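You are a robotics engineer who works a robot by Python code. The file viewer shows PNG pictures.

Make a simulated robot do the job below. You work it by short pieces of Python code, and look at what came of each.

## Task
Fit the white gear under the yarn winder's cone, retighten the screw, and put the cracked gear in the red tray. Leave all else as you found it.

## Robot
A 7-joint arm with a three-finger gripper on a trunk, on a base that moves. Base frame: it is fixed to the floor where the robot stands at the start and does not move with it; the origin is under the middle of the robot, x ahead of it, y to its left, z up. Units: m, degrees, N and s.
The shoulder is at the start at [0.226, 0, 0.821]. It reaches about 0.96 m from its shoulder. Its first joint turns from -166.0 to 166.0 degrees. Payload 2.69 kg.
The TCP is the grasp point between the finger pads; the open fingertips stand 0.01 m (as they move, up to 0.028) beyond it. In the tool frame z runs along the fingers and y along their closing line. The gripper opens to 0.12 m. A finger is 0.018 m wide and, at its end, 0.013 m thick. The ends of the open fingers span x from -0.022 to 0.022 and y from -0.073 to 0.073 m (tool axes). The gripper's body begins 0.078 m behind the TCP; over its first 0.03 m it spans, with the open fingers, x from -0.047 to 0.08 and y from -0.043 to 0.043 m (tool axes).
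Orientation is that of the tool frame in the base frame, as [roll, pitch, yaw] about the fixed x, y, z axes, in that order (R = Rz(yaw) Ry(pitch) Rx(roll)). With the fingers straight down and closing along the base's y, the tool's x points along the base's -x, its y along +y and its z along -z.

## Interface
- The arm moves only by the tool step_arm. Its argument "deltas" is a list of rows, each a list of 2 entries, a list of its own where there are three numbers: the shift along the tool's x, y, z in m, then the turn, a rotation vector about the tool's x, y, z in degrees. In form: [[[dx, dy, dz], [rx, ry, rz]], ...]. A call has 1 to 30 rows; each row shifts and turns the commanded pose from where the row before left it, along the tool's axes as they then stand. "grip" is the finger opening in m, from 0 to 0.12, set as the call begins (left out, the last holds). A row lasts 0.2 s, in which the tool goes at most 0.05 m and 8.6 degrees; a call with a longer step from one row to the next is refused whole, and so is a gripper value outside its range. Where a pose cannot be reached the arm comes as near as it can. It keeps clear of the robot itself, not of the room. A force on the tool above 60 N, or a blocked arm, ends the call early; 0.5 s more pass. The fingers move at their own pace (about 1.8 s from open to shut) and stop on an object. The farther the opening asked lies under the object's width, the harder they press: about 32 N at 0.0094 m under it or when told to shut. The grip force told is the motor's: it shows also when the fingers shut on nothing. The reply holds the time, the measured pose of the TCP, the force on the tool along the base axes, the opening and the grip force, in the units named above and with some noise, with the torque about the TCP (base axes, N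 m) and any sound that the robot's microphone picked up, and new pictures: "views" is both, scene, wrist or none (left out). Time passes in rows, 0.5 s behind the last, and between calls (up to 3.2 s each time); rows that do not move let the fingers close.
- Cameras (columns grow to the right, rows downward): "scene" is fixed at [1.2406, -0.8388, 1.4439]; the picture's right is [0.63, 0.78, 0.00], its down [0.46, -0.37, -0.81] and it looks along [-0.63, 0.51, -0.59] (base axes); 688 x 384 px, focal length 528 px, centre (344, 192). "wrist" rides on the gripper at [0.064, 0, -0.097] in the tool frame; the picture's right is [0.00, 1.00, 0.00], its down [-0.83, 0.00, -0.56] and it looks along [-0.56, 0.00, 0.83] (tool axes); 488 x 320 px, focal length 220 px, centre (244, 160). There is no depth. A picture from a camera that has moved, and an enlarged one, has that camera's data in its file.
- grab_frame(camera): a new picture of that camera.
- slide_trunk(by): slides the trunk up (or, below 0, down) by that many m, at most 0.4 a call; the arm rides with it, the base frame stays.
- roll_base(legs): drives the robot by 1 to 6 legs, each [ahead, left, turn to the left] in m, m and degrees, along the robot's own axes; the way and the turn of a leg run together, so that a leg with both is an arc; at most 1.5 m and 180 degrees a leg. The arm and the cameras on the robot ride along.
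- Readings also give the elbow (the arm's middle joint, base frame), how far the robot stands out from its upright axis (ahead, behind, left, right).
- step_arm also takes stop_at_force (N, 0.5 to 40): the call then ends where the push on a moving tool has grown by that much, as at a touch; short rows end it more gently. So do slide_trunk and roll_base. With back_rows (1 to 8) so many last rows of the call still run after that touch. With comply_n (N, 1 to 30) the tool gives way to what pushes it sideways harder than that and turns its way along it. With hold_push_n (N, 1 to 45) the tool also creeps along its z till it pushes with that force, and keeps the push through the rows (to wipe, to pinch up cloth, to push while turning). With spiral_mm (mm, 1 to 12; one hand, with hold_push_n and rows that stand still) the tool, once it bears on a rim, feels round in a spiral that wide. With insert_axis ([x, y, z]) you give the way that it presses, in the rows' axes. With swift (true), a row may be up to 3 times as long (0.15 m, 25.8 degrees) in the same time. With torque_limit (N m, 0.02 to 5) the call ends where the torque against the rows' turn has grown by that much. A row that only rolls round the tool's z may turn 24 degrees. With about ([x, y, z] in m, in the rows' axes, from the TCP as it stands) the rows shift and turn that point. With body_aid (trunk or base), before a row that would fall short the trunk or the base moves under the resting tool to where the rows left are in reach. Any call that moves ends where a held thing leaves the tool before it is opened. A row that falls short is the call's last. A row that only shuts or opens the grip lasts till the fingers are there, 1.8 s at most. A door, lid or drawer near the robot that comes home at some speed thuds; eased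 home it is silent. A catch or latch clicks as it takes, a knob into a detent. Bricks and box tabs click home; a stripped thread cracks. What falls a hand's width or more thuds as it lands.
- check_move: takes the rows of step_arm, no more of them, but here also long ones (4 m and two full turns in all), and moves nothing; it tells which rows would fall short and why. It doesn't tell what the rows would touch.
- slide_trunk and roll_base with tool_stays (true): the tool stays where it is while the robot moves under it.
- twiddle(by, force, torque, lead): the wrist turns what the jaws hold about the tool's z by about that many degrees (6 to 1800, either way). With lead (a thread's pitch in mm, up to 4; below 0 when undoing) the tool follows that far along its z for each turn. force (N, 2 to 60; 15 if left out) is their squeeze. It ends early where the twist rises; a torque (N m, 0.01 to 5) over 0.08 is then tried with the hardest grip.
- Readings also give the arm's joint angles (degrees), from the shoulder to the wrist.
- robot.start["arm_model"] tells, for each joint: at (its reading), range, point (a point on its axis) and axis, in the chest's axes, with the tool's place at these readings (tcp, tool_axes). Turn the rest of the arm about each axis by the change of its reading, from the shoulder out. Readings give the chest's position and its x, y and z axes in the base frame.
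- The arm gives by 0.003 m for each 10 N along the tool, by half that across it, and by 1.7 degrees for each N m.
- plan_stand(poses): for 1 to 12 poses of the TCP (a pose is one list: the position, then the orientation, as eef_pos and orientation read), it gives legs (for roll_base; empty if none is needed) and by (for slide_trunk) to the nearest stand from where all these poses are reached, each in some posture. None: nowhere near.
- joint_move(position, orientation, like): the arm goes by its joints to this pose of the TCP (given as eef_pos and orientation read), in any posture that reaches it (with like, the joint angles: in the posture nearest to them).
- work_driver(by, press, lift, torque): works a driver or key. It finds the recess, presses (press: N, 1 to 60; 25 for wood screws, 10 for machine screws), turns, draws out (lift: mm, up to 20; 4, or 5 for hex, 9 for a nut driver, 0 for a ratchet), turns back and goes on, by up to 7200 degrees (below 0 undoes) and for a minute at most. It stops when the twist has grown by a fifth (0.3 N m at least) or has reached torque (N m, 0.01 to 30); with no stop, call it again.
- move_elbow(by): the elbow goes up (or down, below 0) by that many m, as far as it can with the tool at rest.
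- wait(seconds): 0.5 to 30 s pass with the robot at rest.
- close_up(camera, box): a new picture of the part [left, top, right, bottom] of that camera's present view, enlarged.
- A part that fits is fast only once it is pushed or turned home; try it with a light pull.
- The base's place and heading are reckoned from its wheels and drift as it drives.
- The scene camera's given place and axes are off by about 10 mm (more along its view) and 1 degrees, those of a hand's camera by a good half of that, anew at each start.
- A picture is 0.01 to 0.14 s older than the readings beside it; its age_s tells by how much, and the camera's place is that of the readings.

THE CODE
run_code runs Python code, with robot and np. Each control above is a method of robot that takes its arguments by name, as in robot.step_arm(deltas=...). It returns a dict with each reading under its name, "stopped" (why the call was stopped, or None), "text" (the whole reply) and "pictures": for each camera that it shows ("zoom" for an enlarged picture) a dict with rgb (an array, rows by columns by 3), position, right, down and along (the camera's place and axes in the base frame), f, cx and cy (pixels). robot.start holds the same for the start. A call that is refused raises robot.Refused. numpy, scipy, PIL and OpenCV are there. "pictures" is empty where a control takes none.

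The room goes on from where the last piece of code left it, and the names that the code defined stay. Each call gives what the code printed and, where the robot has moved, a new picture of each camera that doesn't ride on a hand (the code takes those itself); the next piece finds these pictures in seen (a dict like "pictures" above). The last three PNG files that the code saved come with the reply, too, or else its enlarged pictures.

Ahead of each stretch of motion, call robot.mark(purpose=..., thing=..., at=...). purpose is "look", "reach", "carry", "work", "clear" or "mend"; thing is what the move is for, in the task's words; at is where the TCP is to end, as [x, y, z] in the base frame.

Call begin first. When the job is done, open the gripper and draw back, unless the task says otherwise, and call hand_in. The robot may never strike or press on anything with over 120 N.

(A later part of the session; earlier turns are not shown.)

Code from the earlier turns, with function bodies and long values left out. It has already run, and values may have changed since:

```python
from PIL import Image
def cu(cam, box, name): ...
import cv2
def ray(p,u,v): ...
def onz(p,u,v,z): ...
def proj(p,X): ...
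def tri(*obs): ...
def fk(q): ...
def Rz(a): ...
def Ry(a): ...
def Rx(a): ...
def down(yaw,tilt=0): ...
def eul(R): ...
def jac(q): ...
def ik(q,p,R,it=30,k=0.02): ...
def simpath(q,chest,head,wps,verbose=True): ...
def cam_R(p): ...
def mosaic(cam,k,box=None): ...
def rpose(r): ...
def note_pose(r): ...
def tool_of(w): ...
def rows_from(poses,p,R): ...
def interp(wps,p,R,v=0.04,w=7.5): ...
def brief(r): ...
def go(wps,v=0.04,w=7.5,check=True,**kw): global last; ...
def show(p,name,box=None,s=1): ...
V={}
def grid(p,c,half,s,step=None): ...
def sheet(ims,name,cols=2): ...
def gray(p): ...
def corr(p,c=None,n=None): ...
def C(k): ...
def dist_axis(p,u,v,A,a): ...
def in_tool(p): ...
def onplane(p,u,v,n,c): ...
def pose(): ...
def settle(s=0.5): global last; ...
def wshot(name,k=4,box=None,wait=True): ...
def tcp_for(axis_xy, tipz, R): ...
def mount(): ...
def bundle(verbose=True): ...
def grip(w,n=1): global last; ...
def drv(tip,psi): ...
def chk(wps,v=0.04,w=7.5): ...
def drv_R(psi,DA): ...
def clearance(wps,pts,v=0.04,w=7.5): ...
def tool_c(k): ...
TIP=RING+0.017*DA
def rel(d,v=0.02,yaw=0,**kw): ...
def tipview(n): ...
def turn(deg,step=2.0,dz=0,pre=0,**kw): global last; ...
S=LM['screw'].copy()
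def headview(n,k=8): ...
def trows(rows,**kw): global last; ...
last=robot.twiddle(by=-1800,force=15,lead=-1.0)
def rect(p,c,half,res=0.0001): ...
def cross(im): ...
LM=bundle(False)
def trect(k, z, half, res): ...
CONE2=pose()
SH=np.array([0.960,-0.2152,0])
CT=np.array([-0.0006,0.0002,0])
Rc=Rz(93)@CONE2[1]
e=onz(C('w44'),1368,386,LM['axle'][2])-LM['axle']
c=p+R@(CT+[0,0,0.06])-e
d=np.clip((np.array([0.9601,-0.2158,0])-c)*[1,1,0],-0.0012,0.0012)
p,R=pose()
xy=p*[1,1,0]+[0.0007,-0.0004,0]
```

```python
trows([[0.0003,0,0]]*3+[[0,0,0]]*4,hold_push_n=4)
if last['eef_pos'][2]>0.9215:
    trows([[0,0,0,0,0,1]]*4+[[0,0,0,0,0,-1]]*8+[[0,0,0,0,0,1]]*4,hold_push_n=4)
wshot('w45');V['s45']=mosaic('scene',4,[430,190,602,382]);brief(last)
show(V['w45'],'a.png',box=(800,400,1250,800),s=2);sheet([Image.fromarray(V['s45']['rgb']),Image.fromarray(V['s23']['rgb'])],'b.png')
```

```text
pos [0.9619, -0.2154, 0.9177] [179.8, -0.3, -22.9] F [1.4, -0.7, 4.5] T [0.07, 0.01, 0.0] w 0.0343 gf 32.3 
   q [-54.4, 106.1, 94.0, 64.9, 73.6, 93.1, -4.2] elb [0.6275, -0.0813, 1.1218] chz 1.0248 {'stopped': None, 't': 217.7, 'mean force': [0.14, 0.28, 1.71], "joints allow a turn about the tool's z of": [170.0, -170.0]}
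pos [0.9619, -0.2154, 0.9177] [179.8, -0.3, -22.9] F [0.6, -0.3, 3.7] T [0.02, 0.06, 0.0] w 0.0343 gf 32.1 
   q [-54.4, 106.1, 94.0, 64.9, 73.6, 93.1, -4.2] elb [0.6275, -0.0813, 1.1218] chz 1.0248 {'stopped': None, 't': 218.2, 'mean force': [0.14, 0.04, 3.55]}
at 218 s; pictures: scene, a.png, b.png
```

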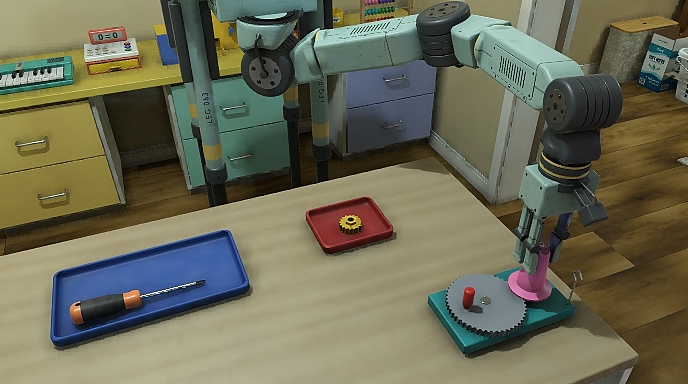

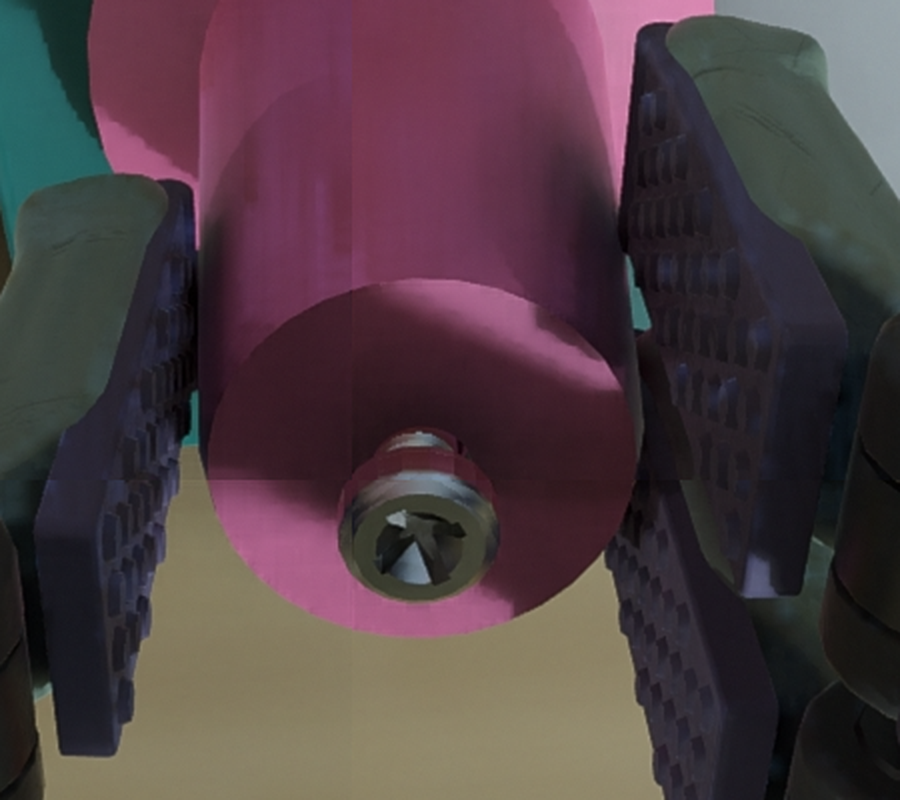

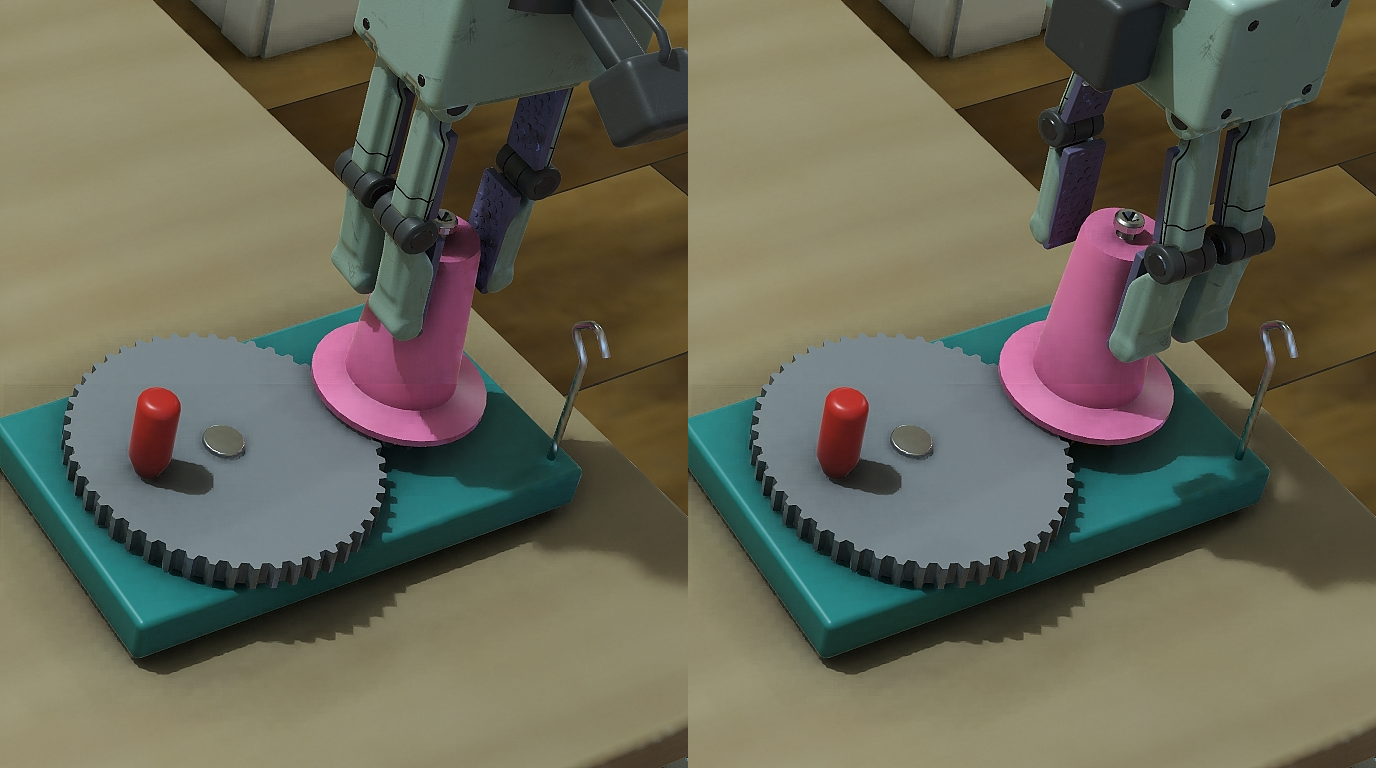

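```python
robot.mark(purpose='clear',thing="yarn winder's cone",at=[S[0],S[1],0.946])
grip(0.043)
robot.mark(purpose='reach',thing='screw',at=[S[0],S[1],0.946])
p,R=pose();xy=p*[1,1,0]+R@np.array([-0.0008,-0.0004,0])*[1,1,0]
go([(xy+[0,0,0.9475],down(157),0.012)],check=False)
grip(0.019)
headview('46')
p,R=pose();print(p)
sheet([trect('w46',p[2]-0.9238,0.012,0.0000375),cross(rect(C('s46'),[S[0],S[1],0.9238],0.012,0.0000375))],'c.png')
```

```text
pos [0.9618, -0.2154, 0.9178] [179.7, -0.2, -22.9] F [0.8, -0.5, 0.6] T [0.0, 0.05, -0.02] w 0.0433 gf 0.1 
   q [-54.4, 106.1, 93.9, 64.9, 73.6, 93.1, -4.2] elb [0.6275, -0.0813, 1.1218] chz 1.0247 {'stopped': None, 't': 219.2, 'mean force': [-0.23, 0.02, -0.14], "joints allow a turn about the tool's z of": [170.0, -170.0]}
pos [0.9633, -0.2156, 0.9459] [180.0, 0.2, -23.3] F [-0.6, 0.2, -0.2] T [-0.05, 0.0, 0.01] w 0.0433 gf 0.0 
   q [-53.4, 108.1, 93.0, 62.4, 72.5, 95.9, -2.7] elb [0.6253, -0.0891, 1.1356] chz 1.0247 {'stopped': None, 't': 220.2, "joints allow a turn about the tool's z of": [170.0, -170.0]}
pos [0.9634, -0.2156, 0.9458] [180.0, 0.2, -23.3] F [0.1, 0.2, -1.0] T [0.02, 0.01, -0.03] w 0.0193 gf 0.0 
   q [-53.4, 108.0, 93.1, 62.3, 72.5, 95.9, -2.6] elb [0.6253, -0.0891, 1.1356] chz 1.0247 {'stopped': None, 't': 221.0, 'mean force': [0.0, 0.21, 0.06], "joints allow a turn about the tool's z of": [170.0, -170.0]}
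axis at 490.6971298546898 317.6837575763652 [ 0.9622 -0.2146  0.9455]
[ 0.9622 -0.2146  0.9455]
at 222 s; pictures: scene, a.png, b.png, c.png
```

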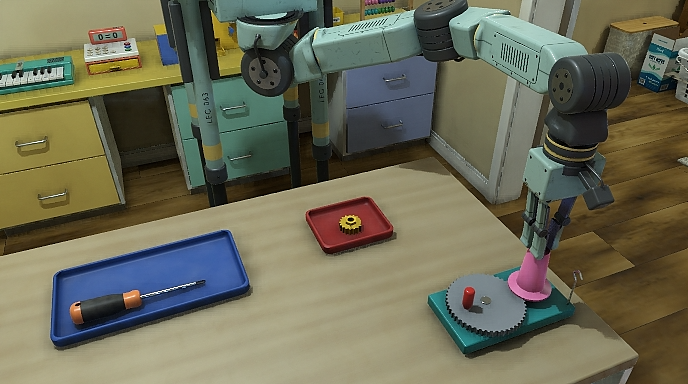

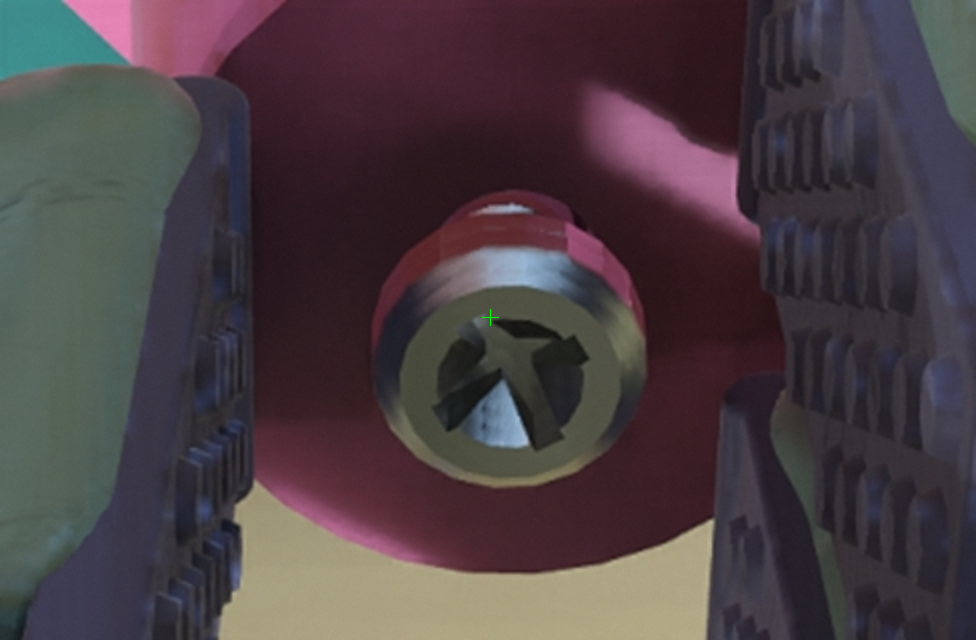

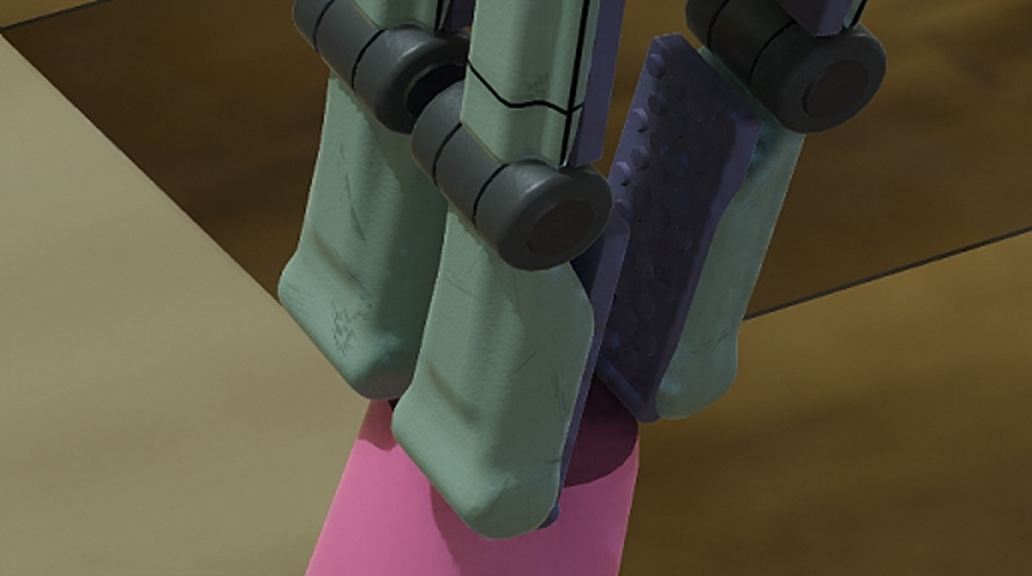

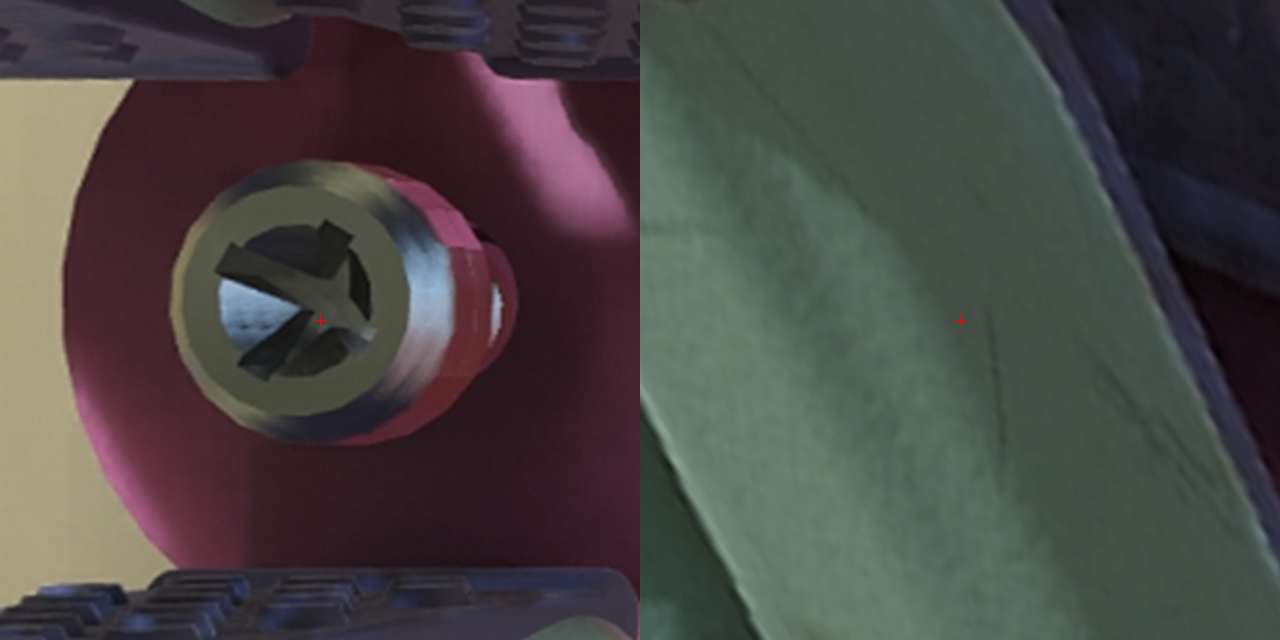

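```python
trows([[-0.0008,-0.0003,-0.0005]])
robot.mark(purpose='work',thing='screw',at=[S[0],S[1],0.9435])
last=robot.twiddle(by=540,force=15,lead=1.0);brief(last);print(last['text'][-200:])
headview('47')
```

```text
pos [0.9605, -0.2142, 0.9451] [180.0, 0.1, -23.3] F [-0.3, -0.2, 0.2] T [0.02, 0.0, -0.05] w 0.0193 gf 0.0 
   q [-53.5, 108.1, 93.0, 62.5, 72.5, 96.0, -2.7] elb [0.626, -0.0869, 1.1345] chz 1.0247 {'stopped': None, 't': 222.0, "joints allow a turn about the tool's z of": [170.0, -170.0]}
pos [0.9614, -0.2147, 0.9436] [-179.8, 0.4, -23.6] F [0.2, -0.3, 0.3] T [0.03, -0.05, 0.0] w 0.014 gf 0.1 
   q [-53.5, 107.2, 91.8, 62.4, 73.9, 96.7, -2.6] elb [0.6315, -0.0879, 1.1306] chz 1.0247 {'stopped': None, 't': 245.1, 'mean force': [0.04, 0.04, 0.53], 'fingers rolled': 540.0, 'strokes': 5}
nds out: [0.903, 0.306, 0.327, 0.306]
chest position: [0.2354, -0.2382, 1.0247]
chest axes: [[0.9582, -0.2862, -0.0001], [0.2862, 0.9582, 0.0], [0.0001, -0.0001, 1.0]]
fingers rolled: 540.0
strokes: 5
axis at 491.37082784118775 335.0794320972995 [ 0.9607 -0.2128  0.944 ]
at 246 s; pictures: scene, a.png, b.png
```

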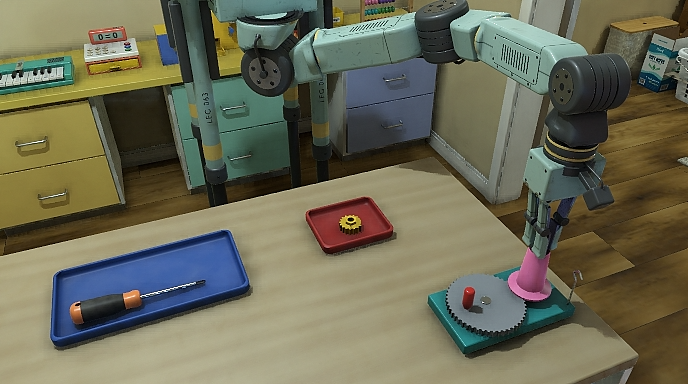

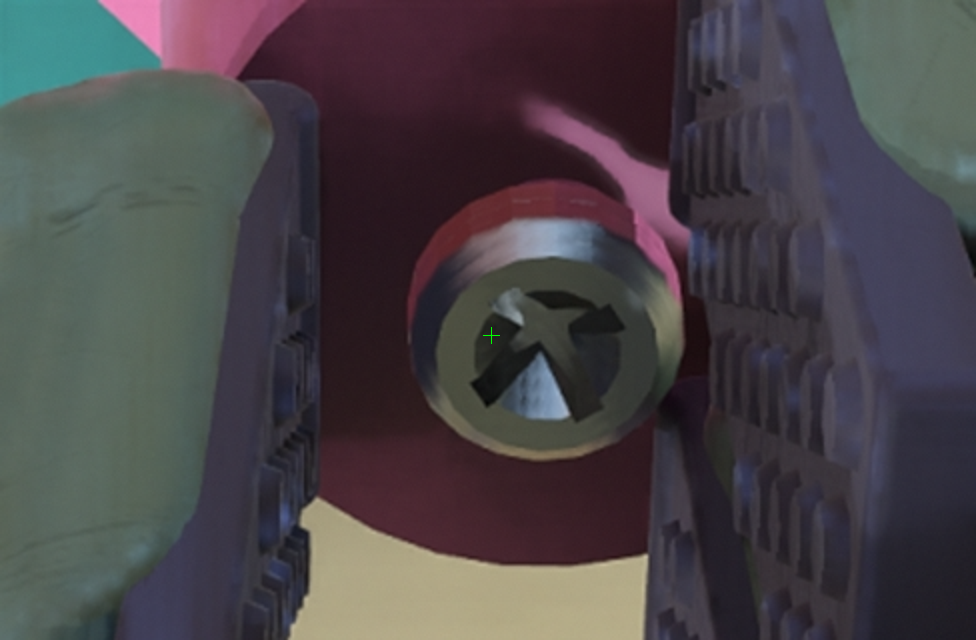

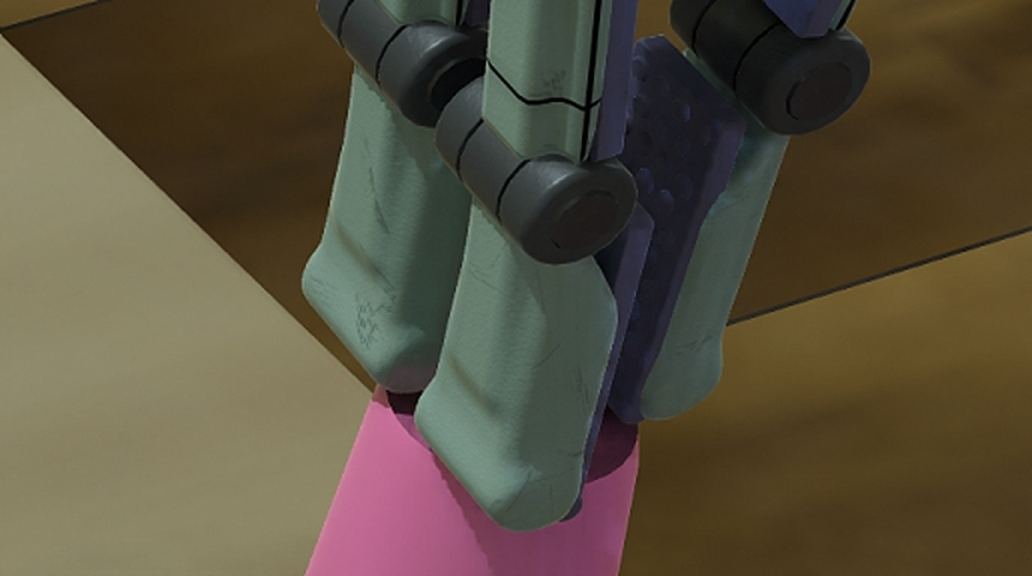

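```python
trows([[0,0.0009,0]])
last=robot.twiddle(by=1260,force=15,lead=0.2);brief(last);print(last['text'][-300:])
headview('48')
```

```text
pos [0.9606, -0.2128, 0.944] [-179.9, 0.4, -23.6] F [0.2, -0.2, 0.2] T [-0.02, -0.01, 0.03] w 0.014 gf 0.0 
   q [-53.6, 107.2, 91.8, 62.7, 73.9, 96.7, -2.8] elb [0.6286, -0.087, 1.1313] chz 1.0247 {'stopped': None, 't': 246.1, "joints allow a turn about the tool's z of": [170.0, -170.0]}
pos [0.9628, -0.2147, 0.9431] [179.5, 0.1, -81.3] F [0.1, -0.4, 0.5] T [0.0, 0.02, 0.01] w 0.0348 gf 0.0 
   q [-53.3, 104.7, 87.9, 62.1, 77.7, 99.1, 54.7] elb [0.6288, -0.0877, 1.1167] chz 1.0247 {'stopped': 'it turns too hard, or the strokes slip, at about 0.23 N m', 't': 298.0, 'mean force': [0.12, 0.17, 0.0], 'fingers rolled': 880.0, 'strokes': 10}
x, y, heading: [0.1117, -0.2015, -16.6]
stands out: [0.866, 0.306, 0.327, 0.306]
chest position: [0.2353, -0.2381, 1.0247]
chest axes: [[0.9582, -0.2862, 0.0], [0.2862, 0.9582, 0.0], [0.0, 0.0, 1.0]]
fingers rolled: 880.0
strokes: 10
stopped: it turns too hard, or the strokes slip, at about 0.23 N m
axis at 491.8208081978215 346.6984542432726 [ 0.9624 -0.2141  0.9431]
at 299 s; pictures: scene, a.png, b.png
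```

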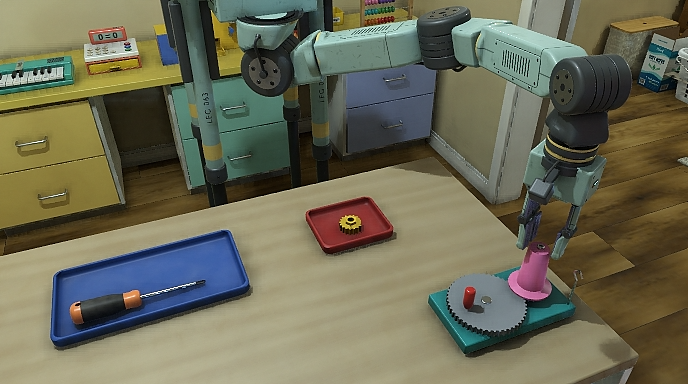

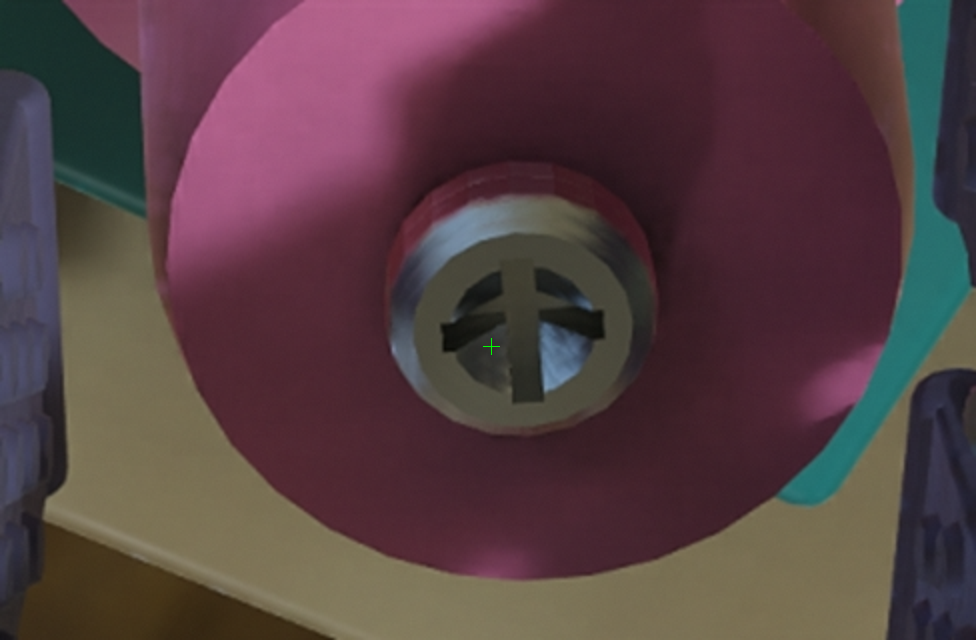

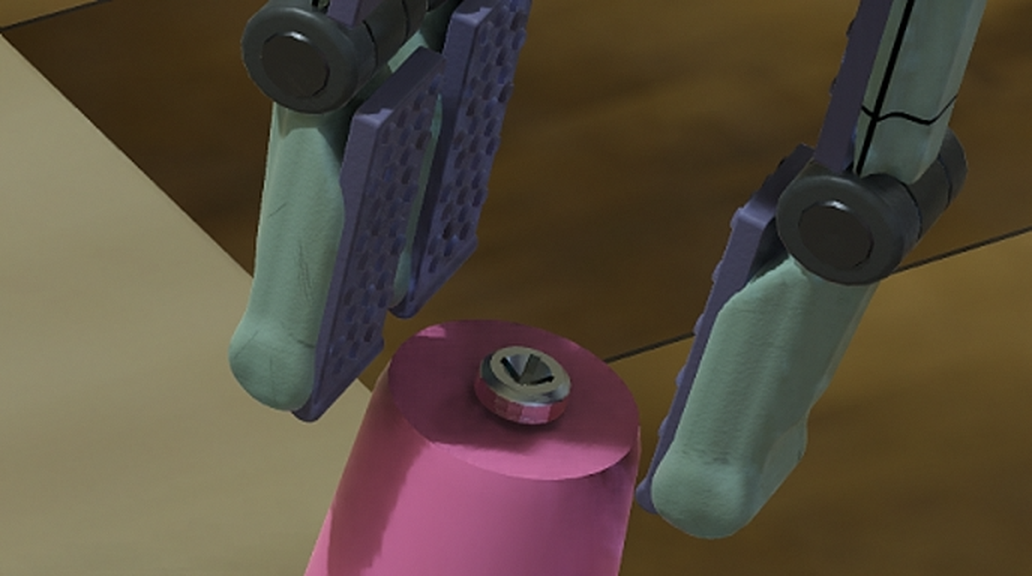

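```python
V['s49']=mosaic('scene',4,[0,96,688,384])
A=gray(V['s1']);B=gray(V['s49'])
for (x,y) in [(2160,610),(1860,1010),(2280,850),(1723,810),(1875,790)]:
    sh=cv2.phaseCorrelate(A[y-50:y+50,x-50:x+50].copy(),B[y-50:y+50,x-50:x+50].copy(),cv2.createHanningWindow((100,100),cv2.CV_32F))[0]
    print(np.round(sh,1),onz(C('s1'),x+sh[0],y+sh[1],0.83)-onz(C('s1'),x,y,0.83))
w=C('w48');P=[onz(w,u/2,v/2,0.9197) for u,v in [(517,259),(604,324),(528,402),(442,338)]]
print('slots',[np.degrees(np.arctan2(*(P[i]-P[i+2])[1::-1])) for i in (0,1)],np.mean(P,0))
S2=onz(C('s48'),526/1.5,370/1.5,0.9197);S1=onz(C('s1'),2160.7,600.8,0.9197);print(S2,S1,S)
show(V['s49'],'a.png',box=(150,600,950,1050),s=1.5)
PL=V['w15']['tool'];print(PL)
hh=cu('scene',[520,232,560,262],'b.png')
```

```text
[8.9 2.6] [0.0034 0.0015 0.    ]
[ 2.8 -1.3] [0.0003 0.0012 0.    ]
[ 1.8 -1.3] [0.0001 0.0011 0.    ]
[ 2.6 -1. ] [0.0003 0.0012 0.    ]
[ 2.8 -1.3] [0.0003 0.0014 0.    ]
slots [np.float64(-75.77564161753048), np.float64(-165.3806848366741)] [ 0.9611 -0.2148  0.9197]
[ 0.9602 -0.2148  0.9197] [ 0.9601 -0.2162  0.9197] [ 0.9602 -0.216   0.9201]
(array([ 0.5554, -0.7609,  0.8373]), array([[-0.27  , -0.9624,  0.0314],
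       [-0.9556,  0.2718,  0.1142],
       [-0.1184,  0.0009, -0.993 ]]))
b.png (384, 688, 3) {'position': array([ 1.2406, -0.8388,  1.4439]), 'right': array([0.6308, 0.776 , 0.    ]), 'down': array([ 0.4564, -0.371 , -0.8087]), 'along': array([-0.6275,  0.5101, -0.5882]), 'f': 6752.2, 'cx': -2164.8, 'cy': -512.0, 'age_s': 0.041}
at 299 s; pictures: a.png, b.png
```

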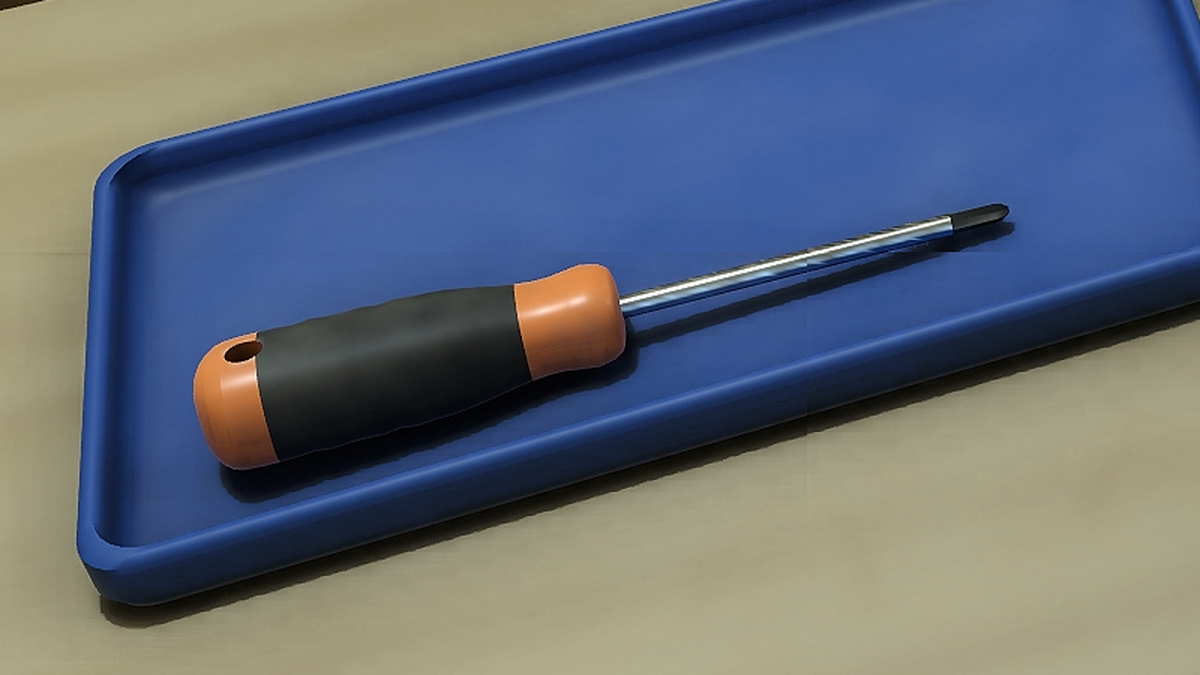

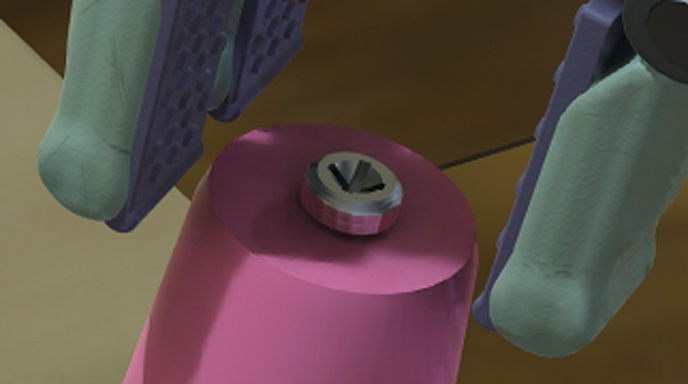

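```python
S=S+[0.0003,0.0013,0]
robot.mark(purpose='clear',thing='screw',at=[S[0],S[1],0.975])
p,R=pose()
Rg=down(74.3,6.8);PG=PL[0]+[-0.0005,0.0002,0]
robot.mark(purpose='reach',thing='screwdriver',at=PG.tolist())
go([(p+[0,0,0.03],R,0.03),([0.76,-0.5,0.965],down(85,3)),(PG+[0.01,0.012,0.06],Rg),(PG+[0,0,0.034],Rg,0.015)],grip=0.042)
wshot('w50');show(V['w50'],'a.png',box=(600,0,1600,1100),s=0.8)
p,R=pose();print(p,PG)
c=PG*[1,1,0]+[0.005,0.02,0.8205]
sheet([cross(rect(C('w50'),c,0.064,0.0002)),cross(rect(C('w15'),c,0.064,0.0002))],'b.png')
```

```text
pos [0.5548, -0.7603, 0.8706] [-179.8, 6.7, -105.8] F [-0.9, -0.4, -0.4] T [0.01, -0.03, 0.0] w 0.0416 gf 0.1 
   q [7.1, 107.2, 96.5, 87.3, 72.2, 91.4, -3.5] elb [0.635, -0.4383, 1.1293] chz 1.0247 {'stopped': None, 't': 303.5, "joints allow a turn about the tool's z of": [170.0, -170.0]}
[ 0.5548 -0.76    0.8706] [ 0.5549 -0.7607  0.8373]
at 304 s; pictures: scene, a.png, b.png
```

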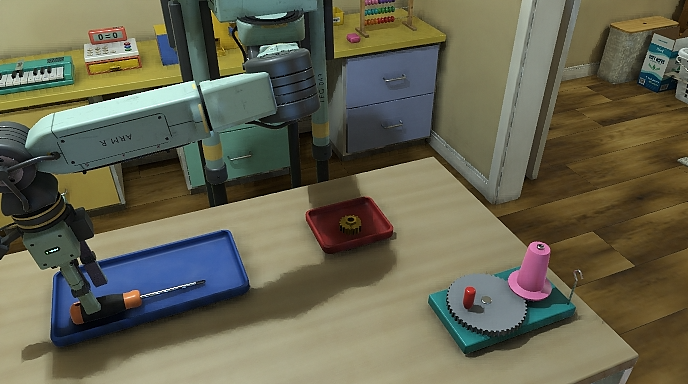

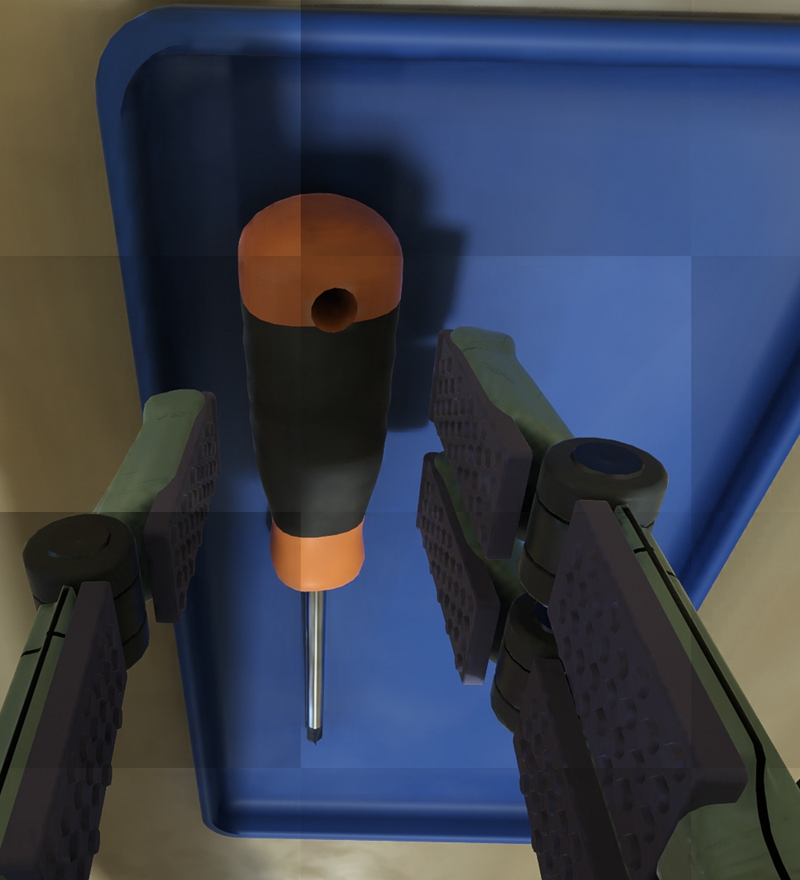

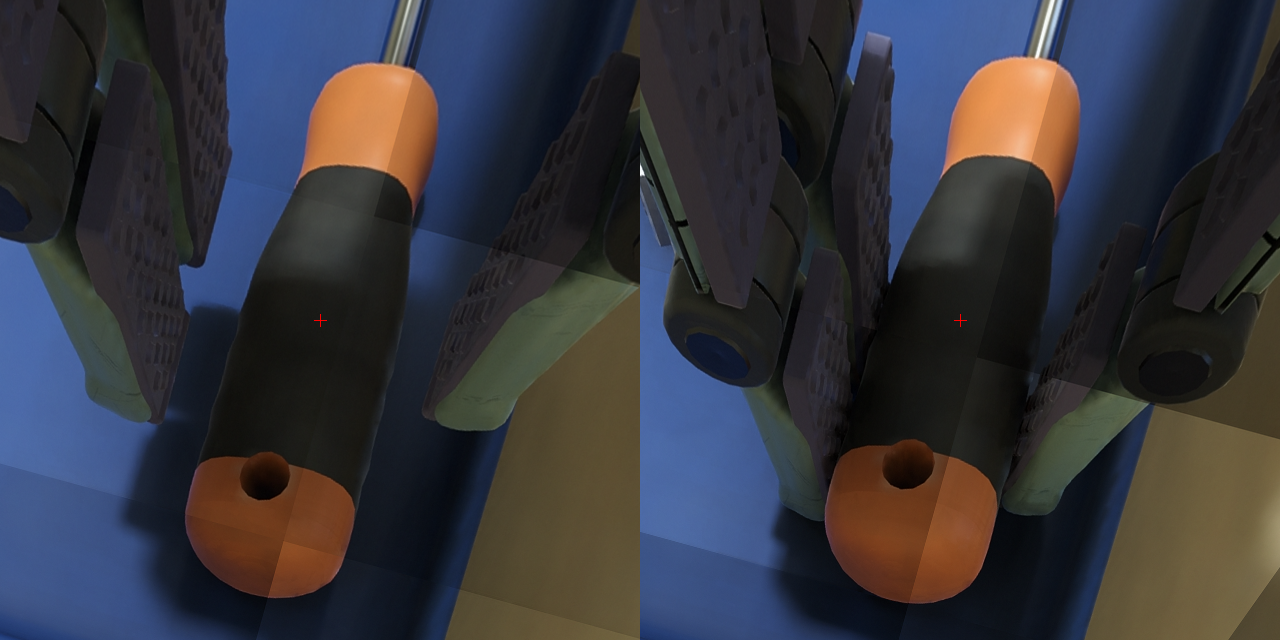

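```python
go([(PG+[-0.0004,0,0.018],Rg,0.008),(PG+[-0.0004,0,-0.0003],Rg,0.005)],stop_at_force=6,check=False)
if not last['stopped']: grip(0.0)
wshot('w51');sheet([Image.fromarray(V[k]['rgb']).crop((750,250,1300,1100)) for k in ('w51','w7')],'a.png')
PICK2=pose();p,R=PICK2;print(p)
path=[(p+[0,0,0.012],R,0.012),(p+[0.002,0.002,0.045],R,0.035),([0.66,-0.66,1.0],down(110,-20)),([0.87,-0.42,1.10],down(160,-55)),drv(S+[-0.004,-0.02,0.035],5.5),drv(S+[0,0,0.02],5.5)+(0.013,)]
clearance(path,dict(tip=TIP,butt=[0.045,0,0.005]),w=8.4,v=0.045)
chk(path,w=8.4,v=0.045)
_=simpath(np.array(last['joint angles']),np.array(last['chest position']),-16.6,[('p',w_[0],w_[1]) for w_ in path+[drv(S-[0,0,0.004],a) for a in (5.5,-10,-25,-40)]])
```

```text
pos [0.554, -0.7609, 0.8368] [-179.7, 6.7, -105.8] F [0.1, -0.1, 0.2] T [-0.02, 0.03, -0.04] w 0.0416 gf 0.2 
   q [7.3, 104.8, 98.7, 88.2, 74.5, 88.9, -4.2] elb [0.6323, -0.4408, 1.1125] chz 1.0247 {'stopped': None, 't': 305.9, "joints allow a turn about the tool's z of": [170.0, -170.0]}
pos [0.5538, -0.7609, 0.8369] [-180.0, 6.9, -105.7] F [-0.3, -1.4, -0.5] T [0.01, 0.01, 0.02] w 0.0331 gf 30.3 
   q [7.4, 104.8, 98.7, 87.9, 74.3, 89.0, -4.0] elb [0.6351, -0.4405, 1.1106] chz 1.0247 {'stopped': None, 't': 306.7, 'mean force': [-0.19, -0.43, -0.05], "joints allow a turn about the tool's z of": [170.0, -170.0]}
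[ 0.5542 -0.7608  0.8369]
0 ('tip', [0.598, -0.596, 0.816]) ('butt', [0.542, -0.803, 0.833])
1 ('tip', [0.598, -0.596, 0.822]) ('butt', [0.542, -0.803, 0.839])
2 ('tip', [0.6, -0.594, 0.855]) ('butt', [0.544, -0.801, 0.872])
3 ('tip', [0.601, -0.576, 0.861]) ('butt', [0.566, -0.786, 0.895])
4 ('tip', [0.601, -0.562, 0.868]) ('butt', [0.588, -0.771, 0.918])
5 ('tip', [0.602, -0.55, 0.875]) ('butt', [0.61, -0.755, 0.941])
6 ('tip', [0.604, -0.541, 0.882]) ('butt', [0.632, -0.738, 0.964])
7 ('tip', [0.606, -0.534, 0.89]) ('butt', [0.653, -0.72, 0.988])
8 ('tip', [0.61, -0.529, 0.899]) ('butt', [0.675, -0.701, 1.011])
9 ('tip', [0.629, -0.511, 0.901]) ('butt', [0.705, -0.669, 1.026])
10 ('tip', [0.65, -0.494, 0.904]) ('butt', [0.734, -0.636, 1.042])
11 ('tip', [0.672, -0.478, 0.907]) ('butt', [0.763, -0.602, 1.058])
12 ('tip', [0.697, -0.462, 0.911]) ('butt', [0.791, -0.569, 1.073])
13 ('tip', [0.724, -0.447, 0.916]) ('butt', [0.819, -0.534, 1.089])
14 ('tip', [0.753, -0.433, 0.922]) ('butt', [0.846, -0.5, 1.104])
15 ('tip', [0.783, -0.418, 0.929]) ('butt', [0.872, -0.465, 1.119])
16 ('tip', [0.816, -0.403, 0.937]) ('butt', [0.898, -0.43, 1.134])
17 ('tip', [0.843, -0.372, 0.938]) ('butt', [0.911, -0.391, 1.142])
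18 ('tip', [0.871, -0.339, 0.941]) ('butt', [0.923, -0.352, 1.149])
19 ('tip', [0.899, -0.306, 0.944]) ('butt', [0.935, -0.313, 1.157])
20 ('tip', [0.928, -0.271, 0.949]) ('butt', [0.946, -0.275, 1.164])
21 ('tip', [0.956, -0.235, 0.955]) ('butt', [0.957, -0.236, 1.17])
22 ('tip', [0.958, -0.225, 0.948]) ('butt', [0.959, -0.226, 1.163])
23 ('tip', [0.96, -0.215, 0.94]) ('butt', [0.961, -0.216, 1.155])
24 every row is in reach
p [  7. 105.  97.  88.  74.  91.  -4.] err 0.000 0.0 dq 1 elbow [ 0.64 -0.44  1.11]
p [  7. 106.  94.  87.  73.  94.  -4.] err 0.000 0.0 dq 2 elbow [ 0.64 -0.43  1.12]
p [-28. 107.  72. 108.  78.  83. -31.] err 0.000 0.0 dq 5 elbow [ 0.67 -0.23  1.14]
p [-64. 101.  62. 119. 112.  77. -56.] err 0.000 0.0 dq 6 elbow [ 0.59 -0.03  1.11]
p [-78.  95.  68. 122. 147.  74. -69.] err 0.000 0.0 dq 8 elbow [0.53 0.03 1.07]
p [-81.  93.  70. 122. 148.  70. -68.] err 0.000 0.0 dq 2 elbow [0.52 0.04 1.06]
p [-82.  91.  73. 123. 151.  70. -70.] err 0.000 0.0 dq 2 elbow [0.51 0.04 1.04]
p [-89.  89.  71. 121. 139.  49. -54.] err 0.000 0.0 dq 7 elbow [0.47 0.07 1.03]
p [-94.  93.  75. 114. 111.  28. -28.] err 0.000 0.0 dq 12 elbow [0.44 0.08 1.05]
p [-91.  85.  69. 104.  71.  35.  19.] err 0.000 0.0 dq 18 elbow [0.46 0.07 1.  ]
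at 307 s; pictures: scene, a.png
```

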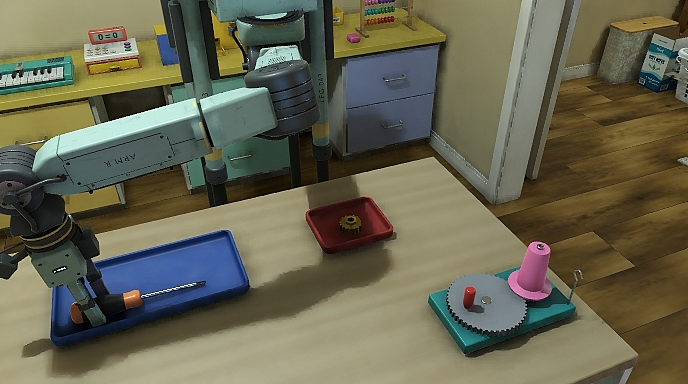

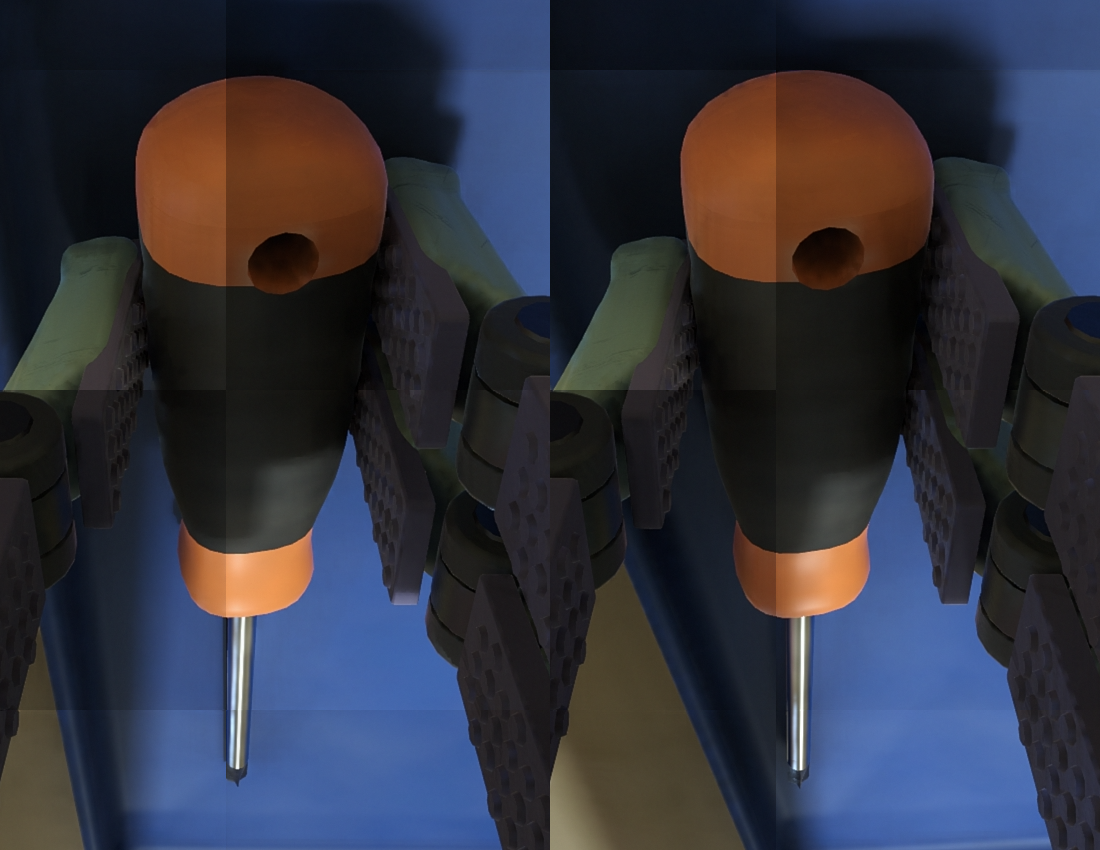

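```python
TIP=np.array([-0.1668,-0.0008,0.0478]);DA=TIP-np.array([-0.041,-0.0005,0.022]);DA/=np.linalg.norm(DA)
path[-2:]=[drv(S+[-0.004,-0.02,0.035],5.5),drv(S+[0,0,0.02],5.5)+(0.013,)]
robot.mark(purpose='carry',thing='screwdriver',at=drv(S,5.5)[0].tolist())
go(path,w=8.4,v=0.045)
def tipview(n,dz=0.007,half=(70,100),s=4):
    wshot('w'+n,k=8,box=[220,245,280,284]);V['s'+n]=mosaic('scene',8,[497,215,583,263])
    sheet([grid(V['w'+n],proj(C('w'+n),S+[0,0,dz]),half,s),grid(V['s'+n],proj(C('s'+n),S+[0,0,dz]),half,s)],'a.png',2)
tipview('52',0.018)
```

```text
pos [0.9465, -0.2156, 1.1125] [-179.9, -78.5, 5.5] F [-0.3, 0.1, -0.5] T [0.01, 0.02, 0.0] w 0.0331 gf 32.4 
   q [-82.8, 97.7, 72.2, 122.1, 146.5, 67.6, -73.2] elb [0.5027, 0.0466, 1.0823] chz 1.0244 {'stopped': None, 't': 312.4, "joints allow a turn about the tool's z of": [40.0, -140.0]}
crop origin 148 2 scale 4
crop origin 303 71 scale 4
at 313 s; pictures: scene, a.png
```

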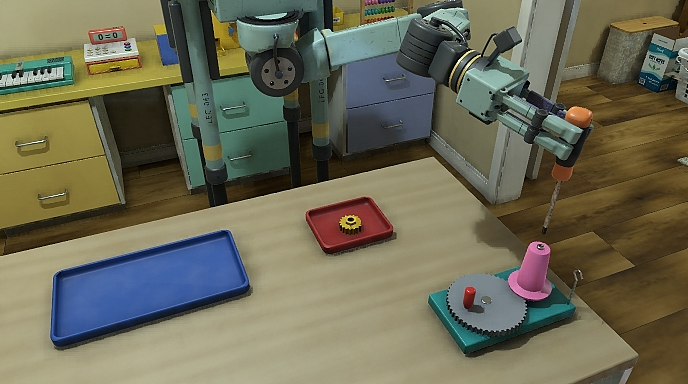

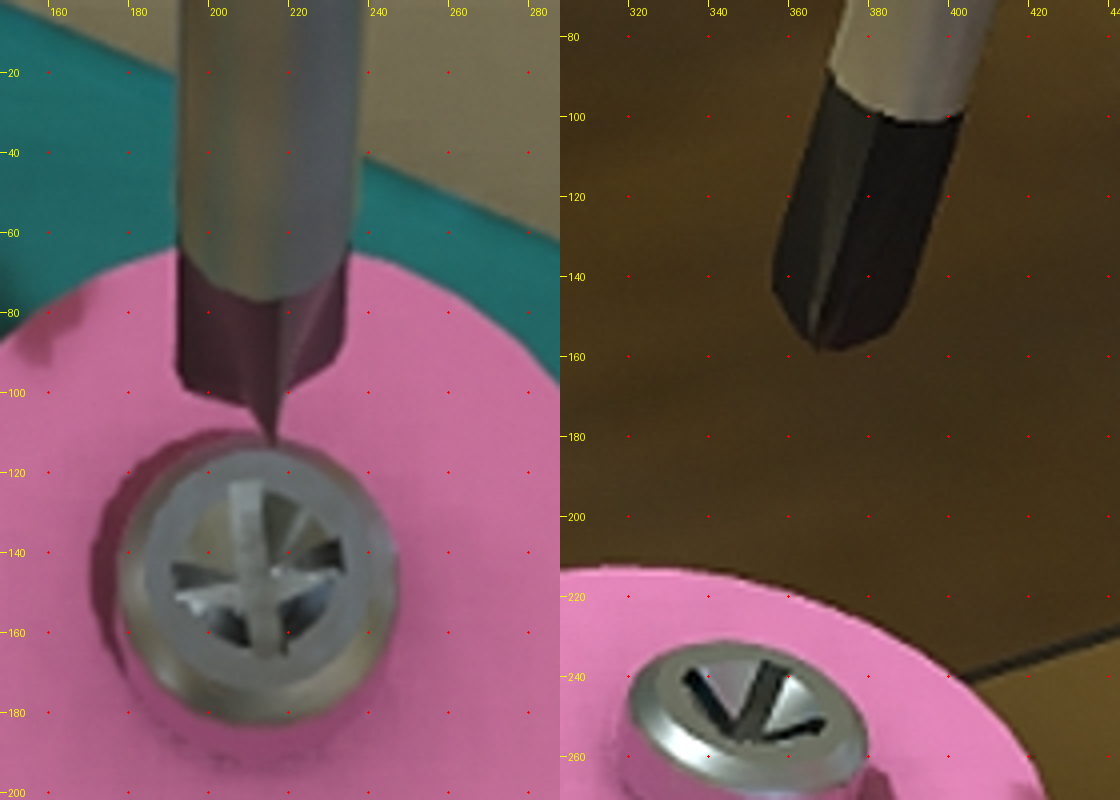

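```python
Xr,e1=tri((C('w52'),214.2,55.5),(C('s52'),387.5,92.5));Xs,e2=tri((C('w52'),212.3,144),(C('s52'),350.5,246.5))
p,R=pose();RING=R.T@(Xr-p);print(Xr,e1,Xs,e2,RING)
TIP=RING+0.017*DA;d=Xs-(p+R@TIP);print(TIP,d)
rel(d+[0,0,0.002],v=0.01)
tipview('53',0.006,(60,70),5)
```

```text
[ 0.9594 -0.2142  0.9559] [0.0006, 0.0006] [ 0.9606 -0.2143  0.9198] [0.0006, 0.0006] [-0.1504 -0.0001  0.0442]
[-0.1671 -0.0002  0.0476] [ 0.0012 -0.0001 -0.0191]
pos [0.9473, -0.2156, 1.097] [180.0, -78.5, 5.6] F [0.4, 0.4, -0.9] T [0.01, 0.0, -0.03] w 0.0331 gf 32.5 
   q [-82.8, 96.1, 73.8, 123.1, 148.9, 67.8, -74.0] elb [0.5062, 0.0472, 1.0716] chz 1.0244 {'stopped': None, 't': 313.6, "joints allow a turn about the tool's z of": [40.0, -140.0]}
crop origin 163 23 scale 5
crop origin 299 151 scale 5
at 314 s; pictures: scene, a.png
```

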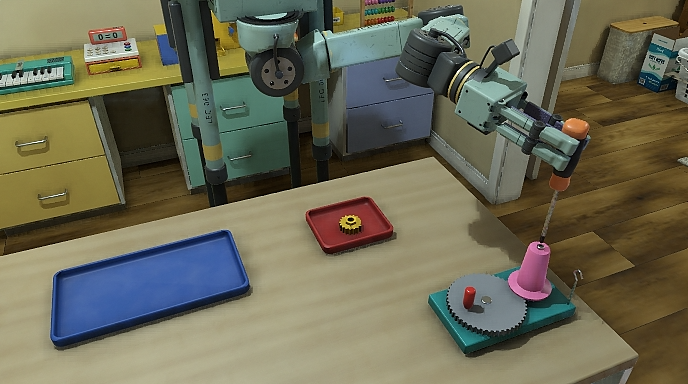

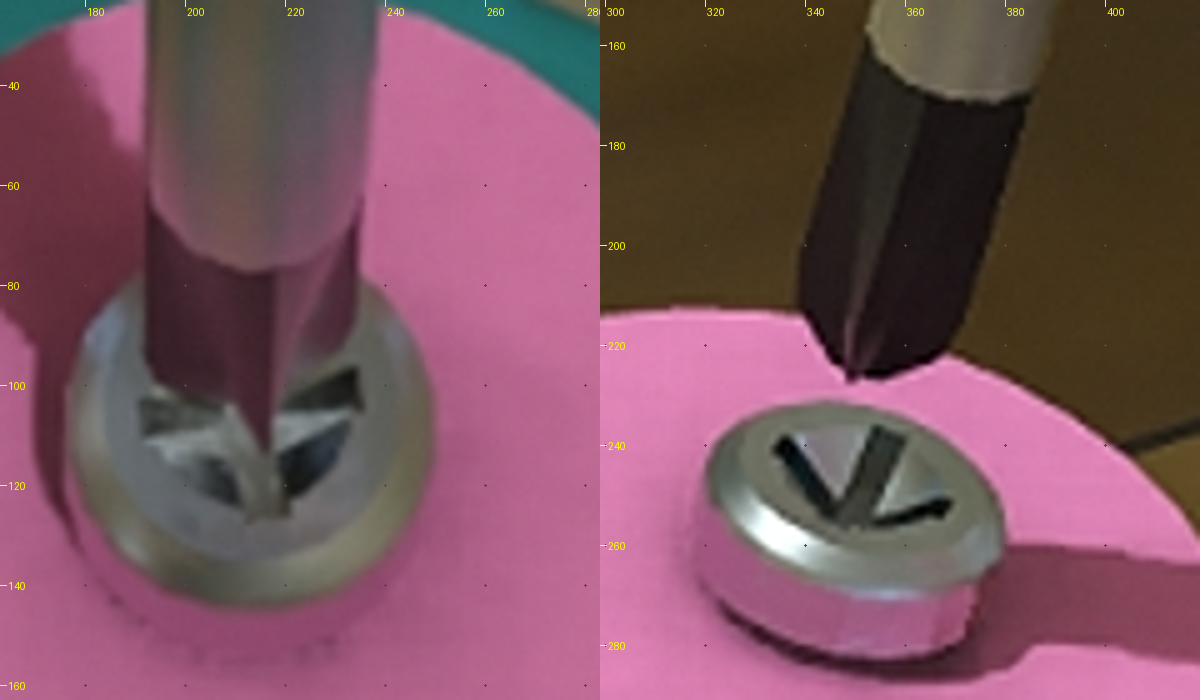

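```python
robot.mark(purpose='work',thing='screw',at=(pose()[0]+[0,0,-0.008]).tolist())
p,R=pose()
go([(p+[0.0007,0,-0.003],R,0.0015),(p+[0.0007,0,-0.0125],R,0.0012)],stop_at_force=16,check=False)
tipview('54',0.006,(60,70),5);brief(last)
```

```text
pos [0.9465, -0.2162, 1.0886] [179.8, -79.0, 5.8] F [0.1, -1.2, 9.3] T [0.04, -0.11, 0.01] w 0.0331 gf 32.0 
   q [-82.9, 94.8, 74.8, 123.7, 151.2, 67.7, -74.5] elb [0.5078, 0.0473, 1.0617] chz 1.0242 {'stopped': None, 't': 316.7, "joints allow a turn about the tool's z of": [40.0, -130.0]}
crop origin 156 18 scale 5
crop origin 299 151 scale 5
pos [0.9465, -0.2163, 1.0885] [180.0, -79.0, 5.6] F [0.0, -0.1, 9.7] T [0.03, -0.12, -0.01] w 0.0331 gf 31.8 
   q [-82.8, 94.8, 74.8, 123.7, 151.2, 67.8, -74.5] elb [0.5063, 0.0455, 1.063] chz 1.0241 {'stopped': None, 't': 317.2, 'mean force': [-0.22, 0.44, 10.3]}
at 317 s; pictures: scene, a.png
```

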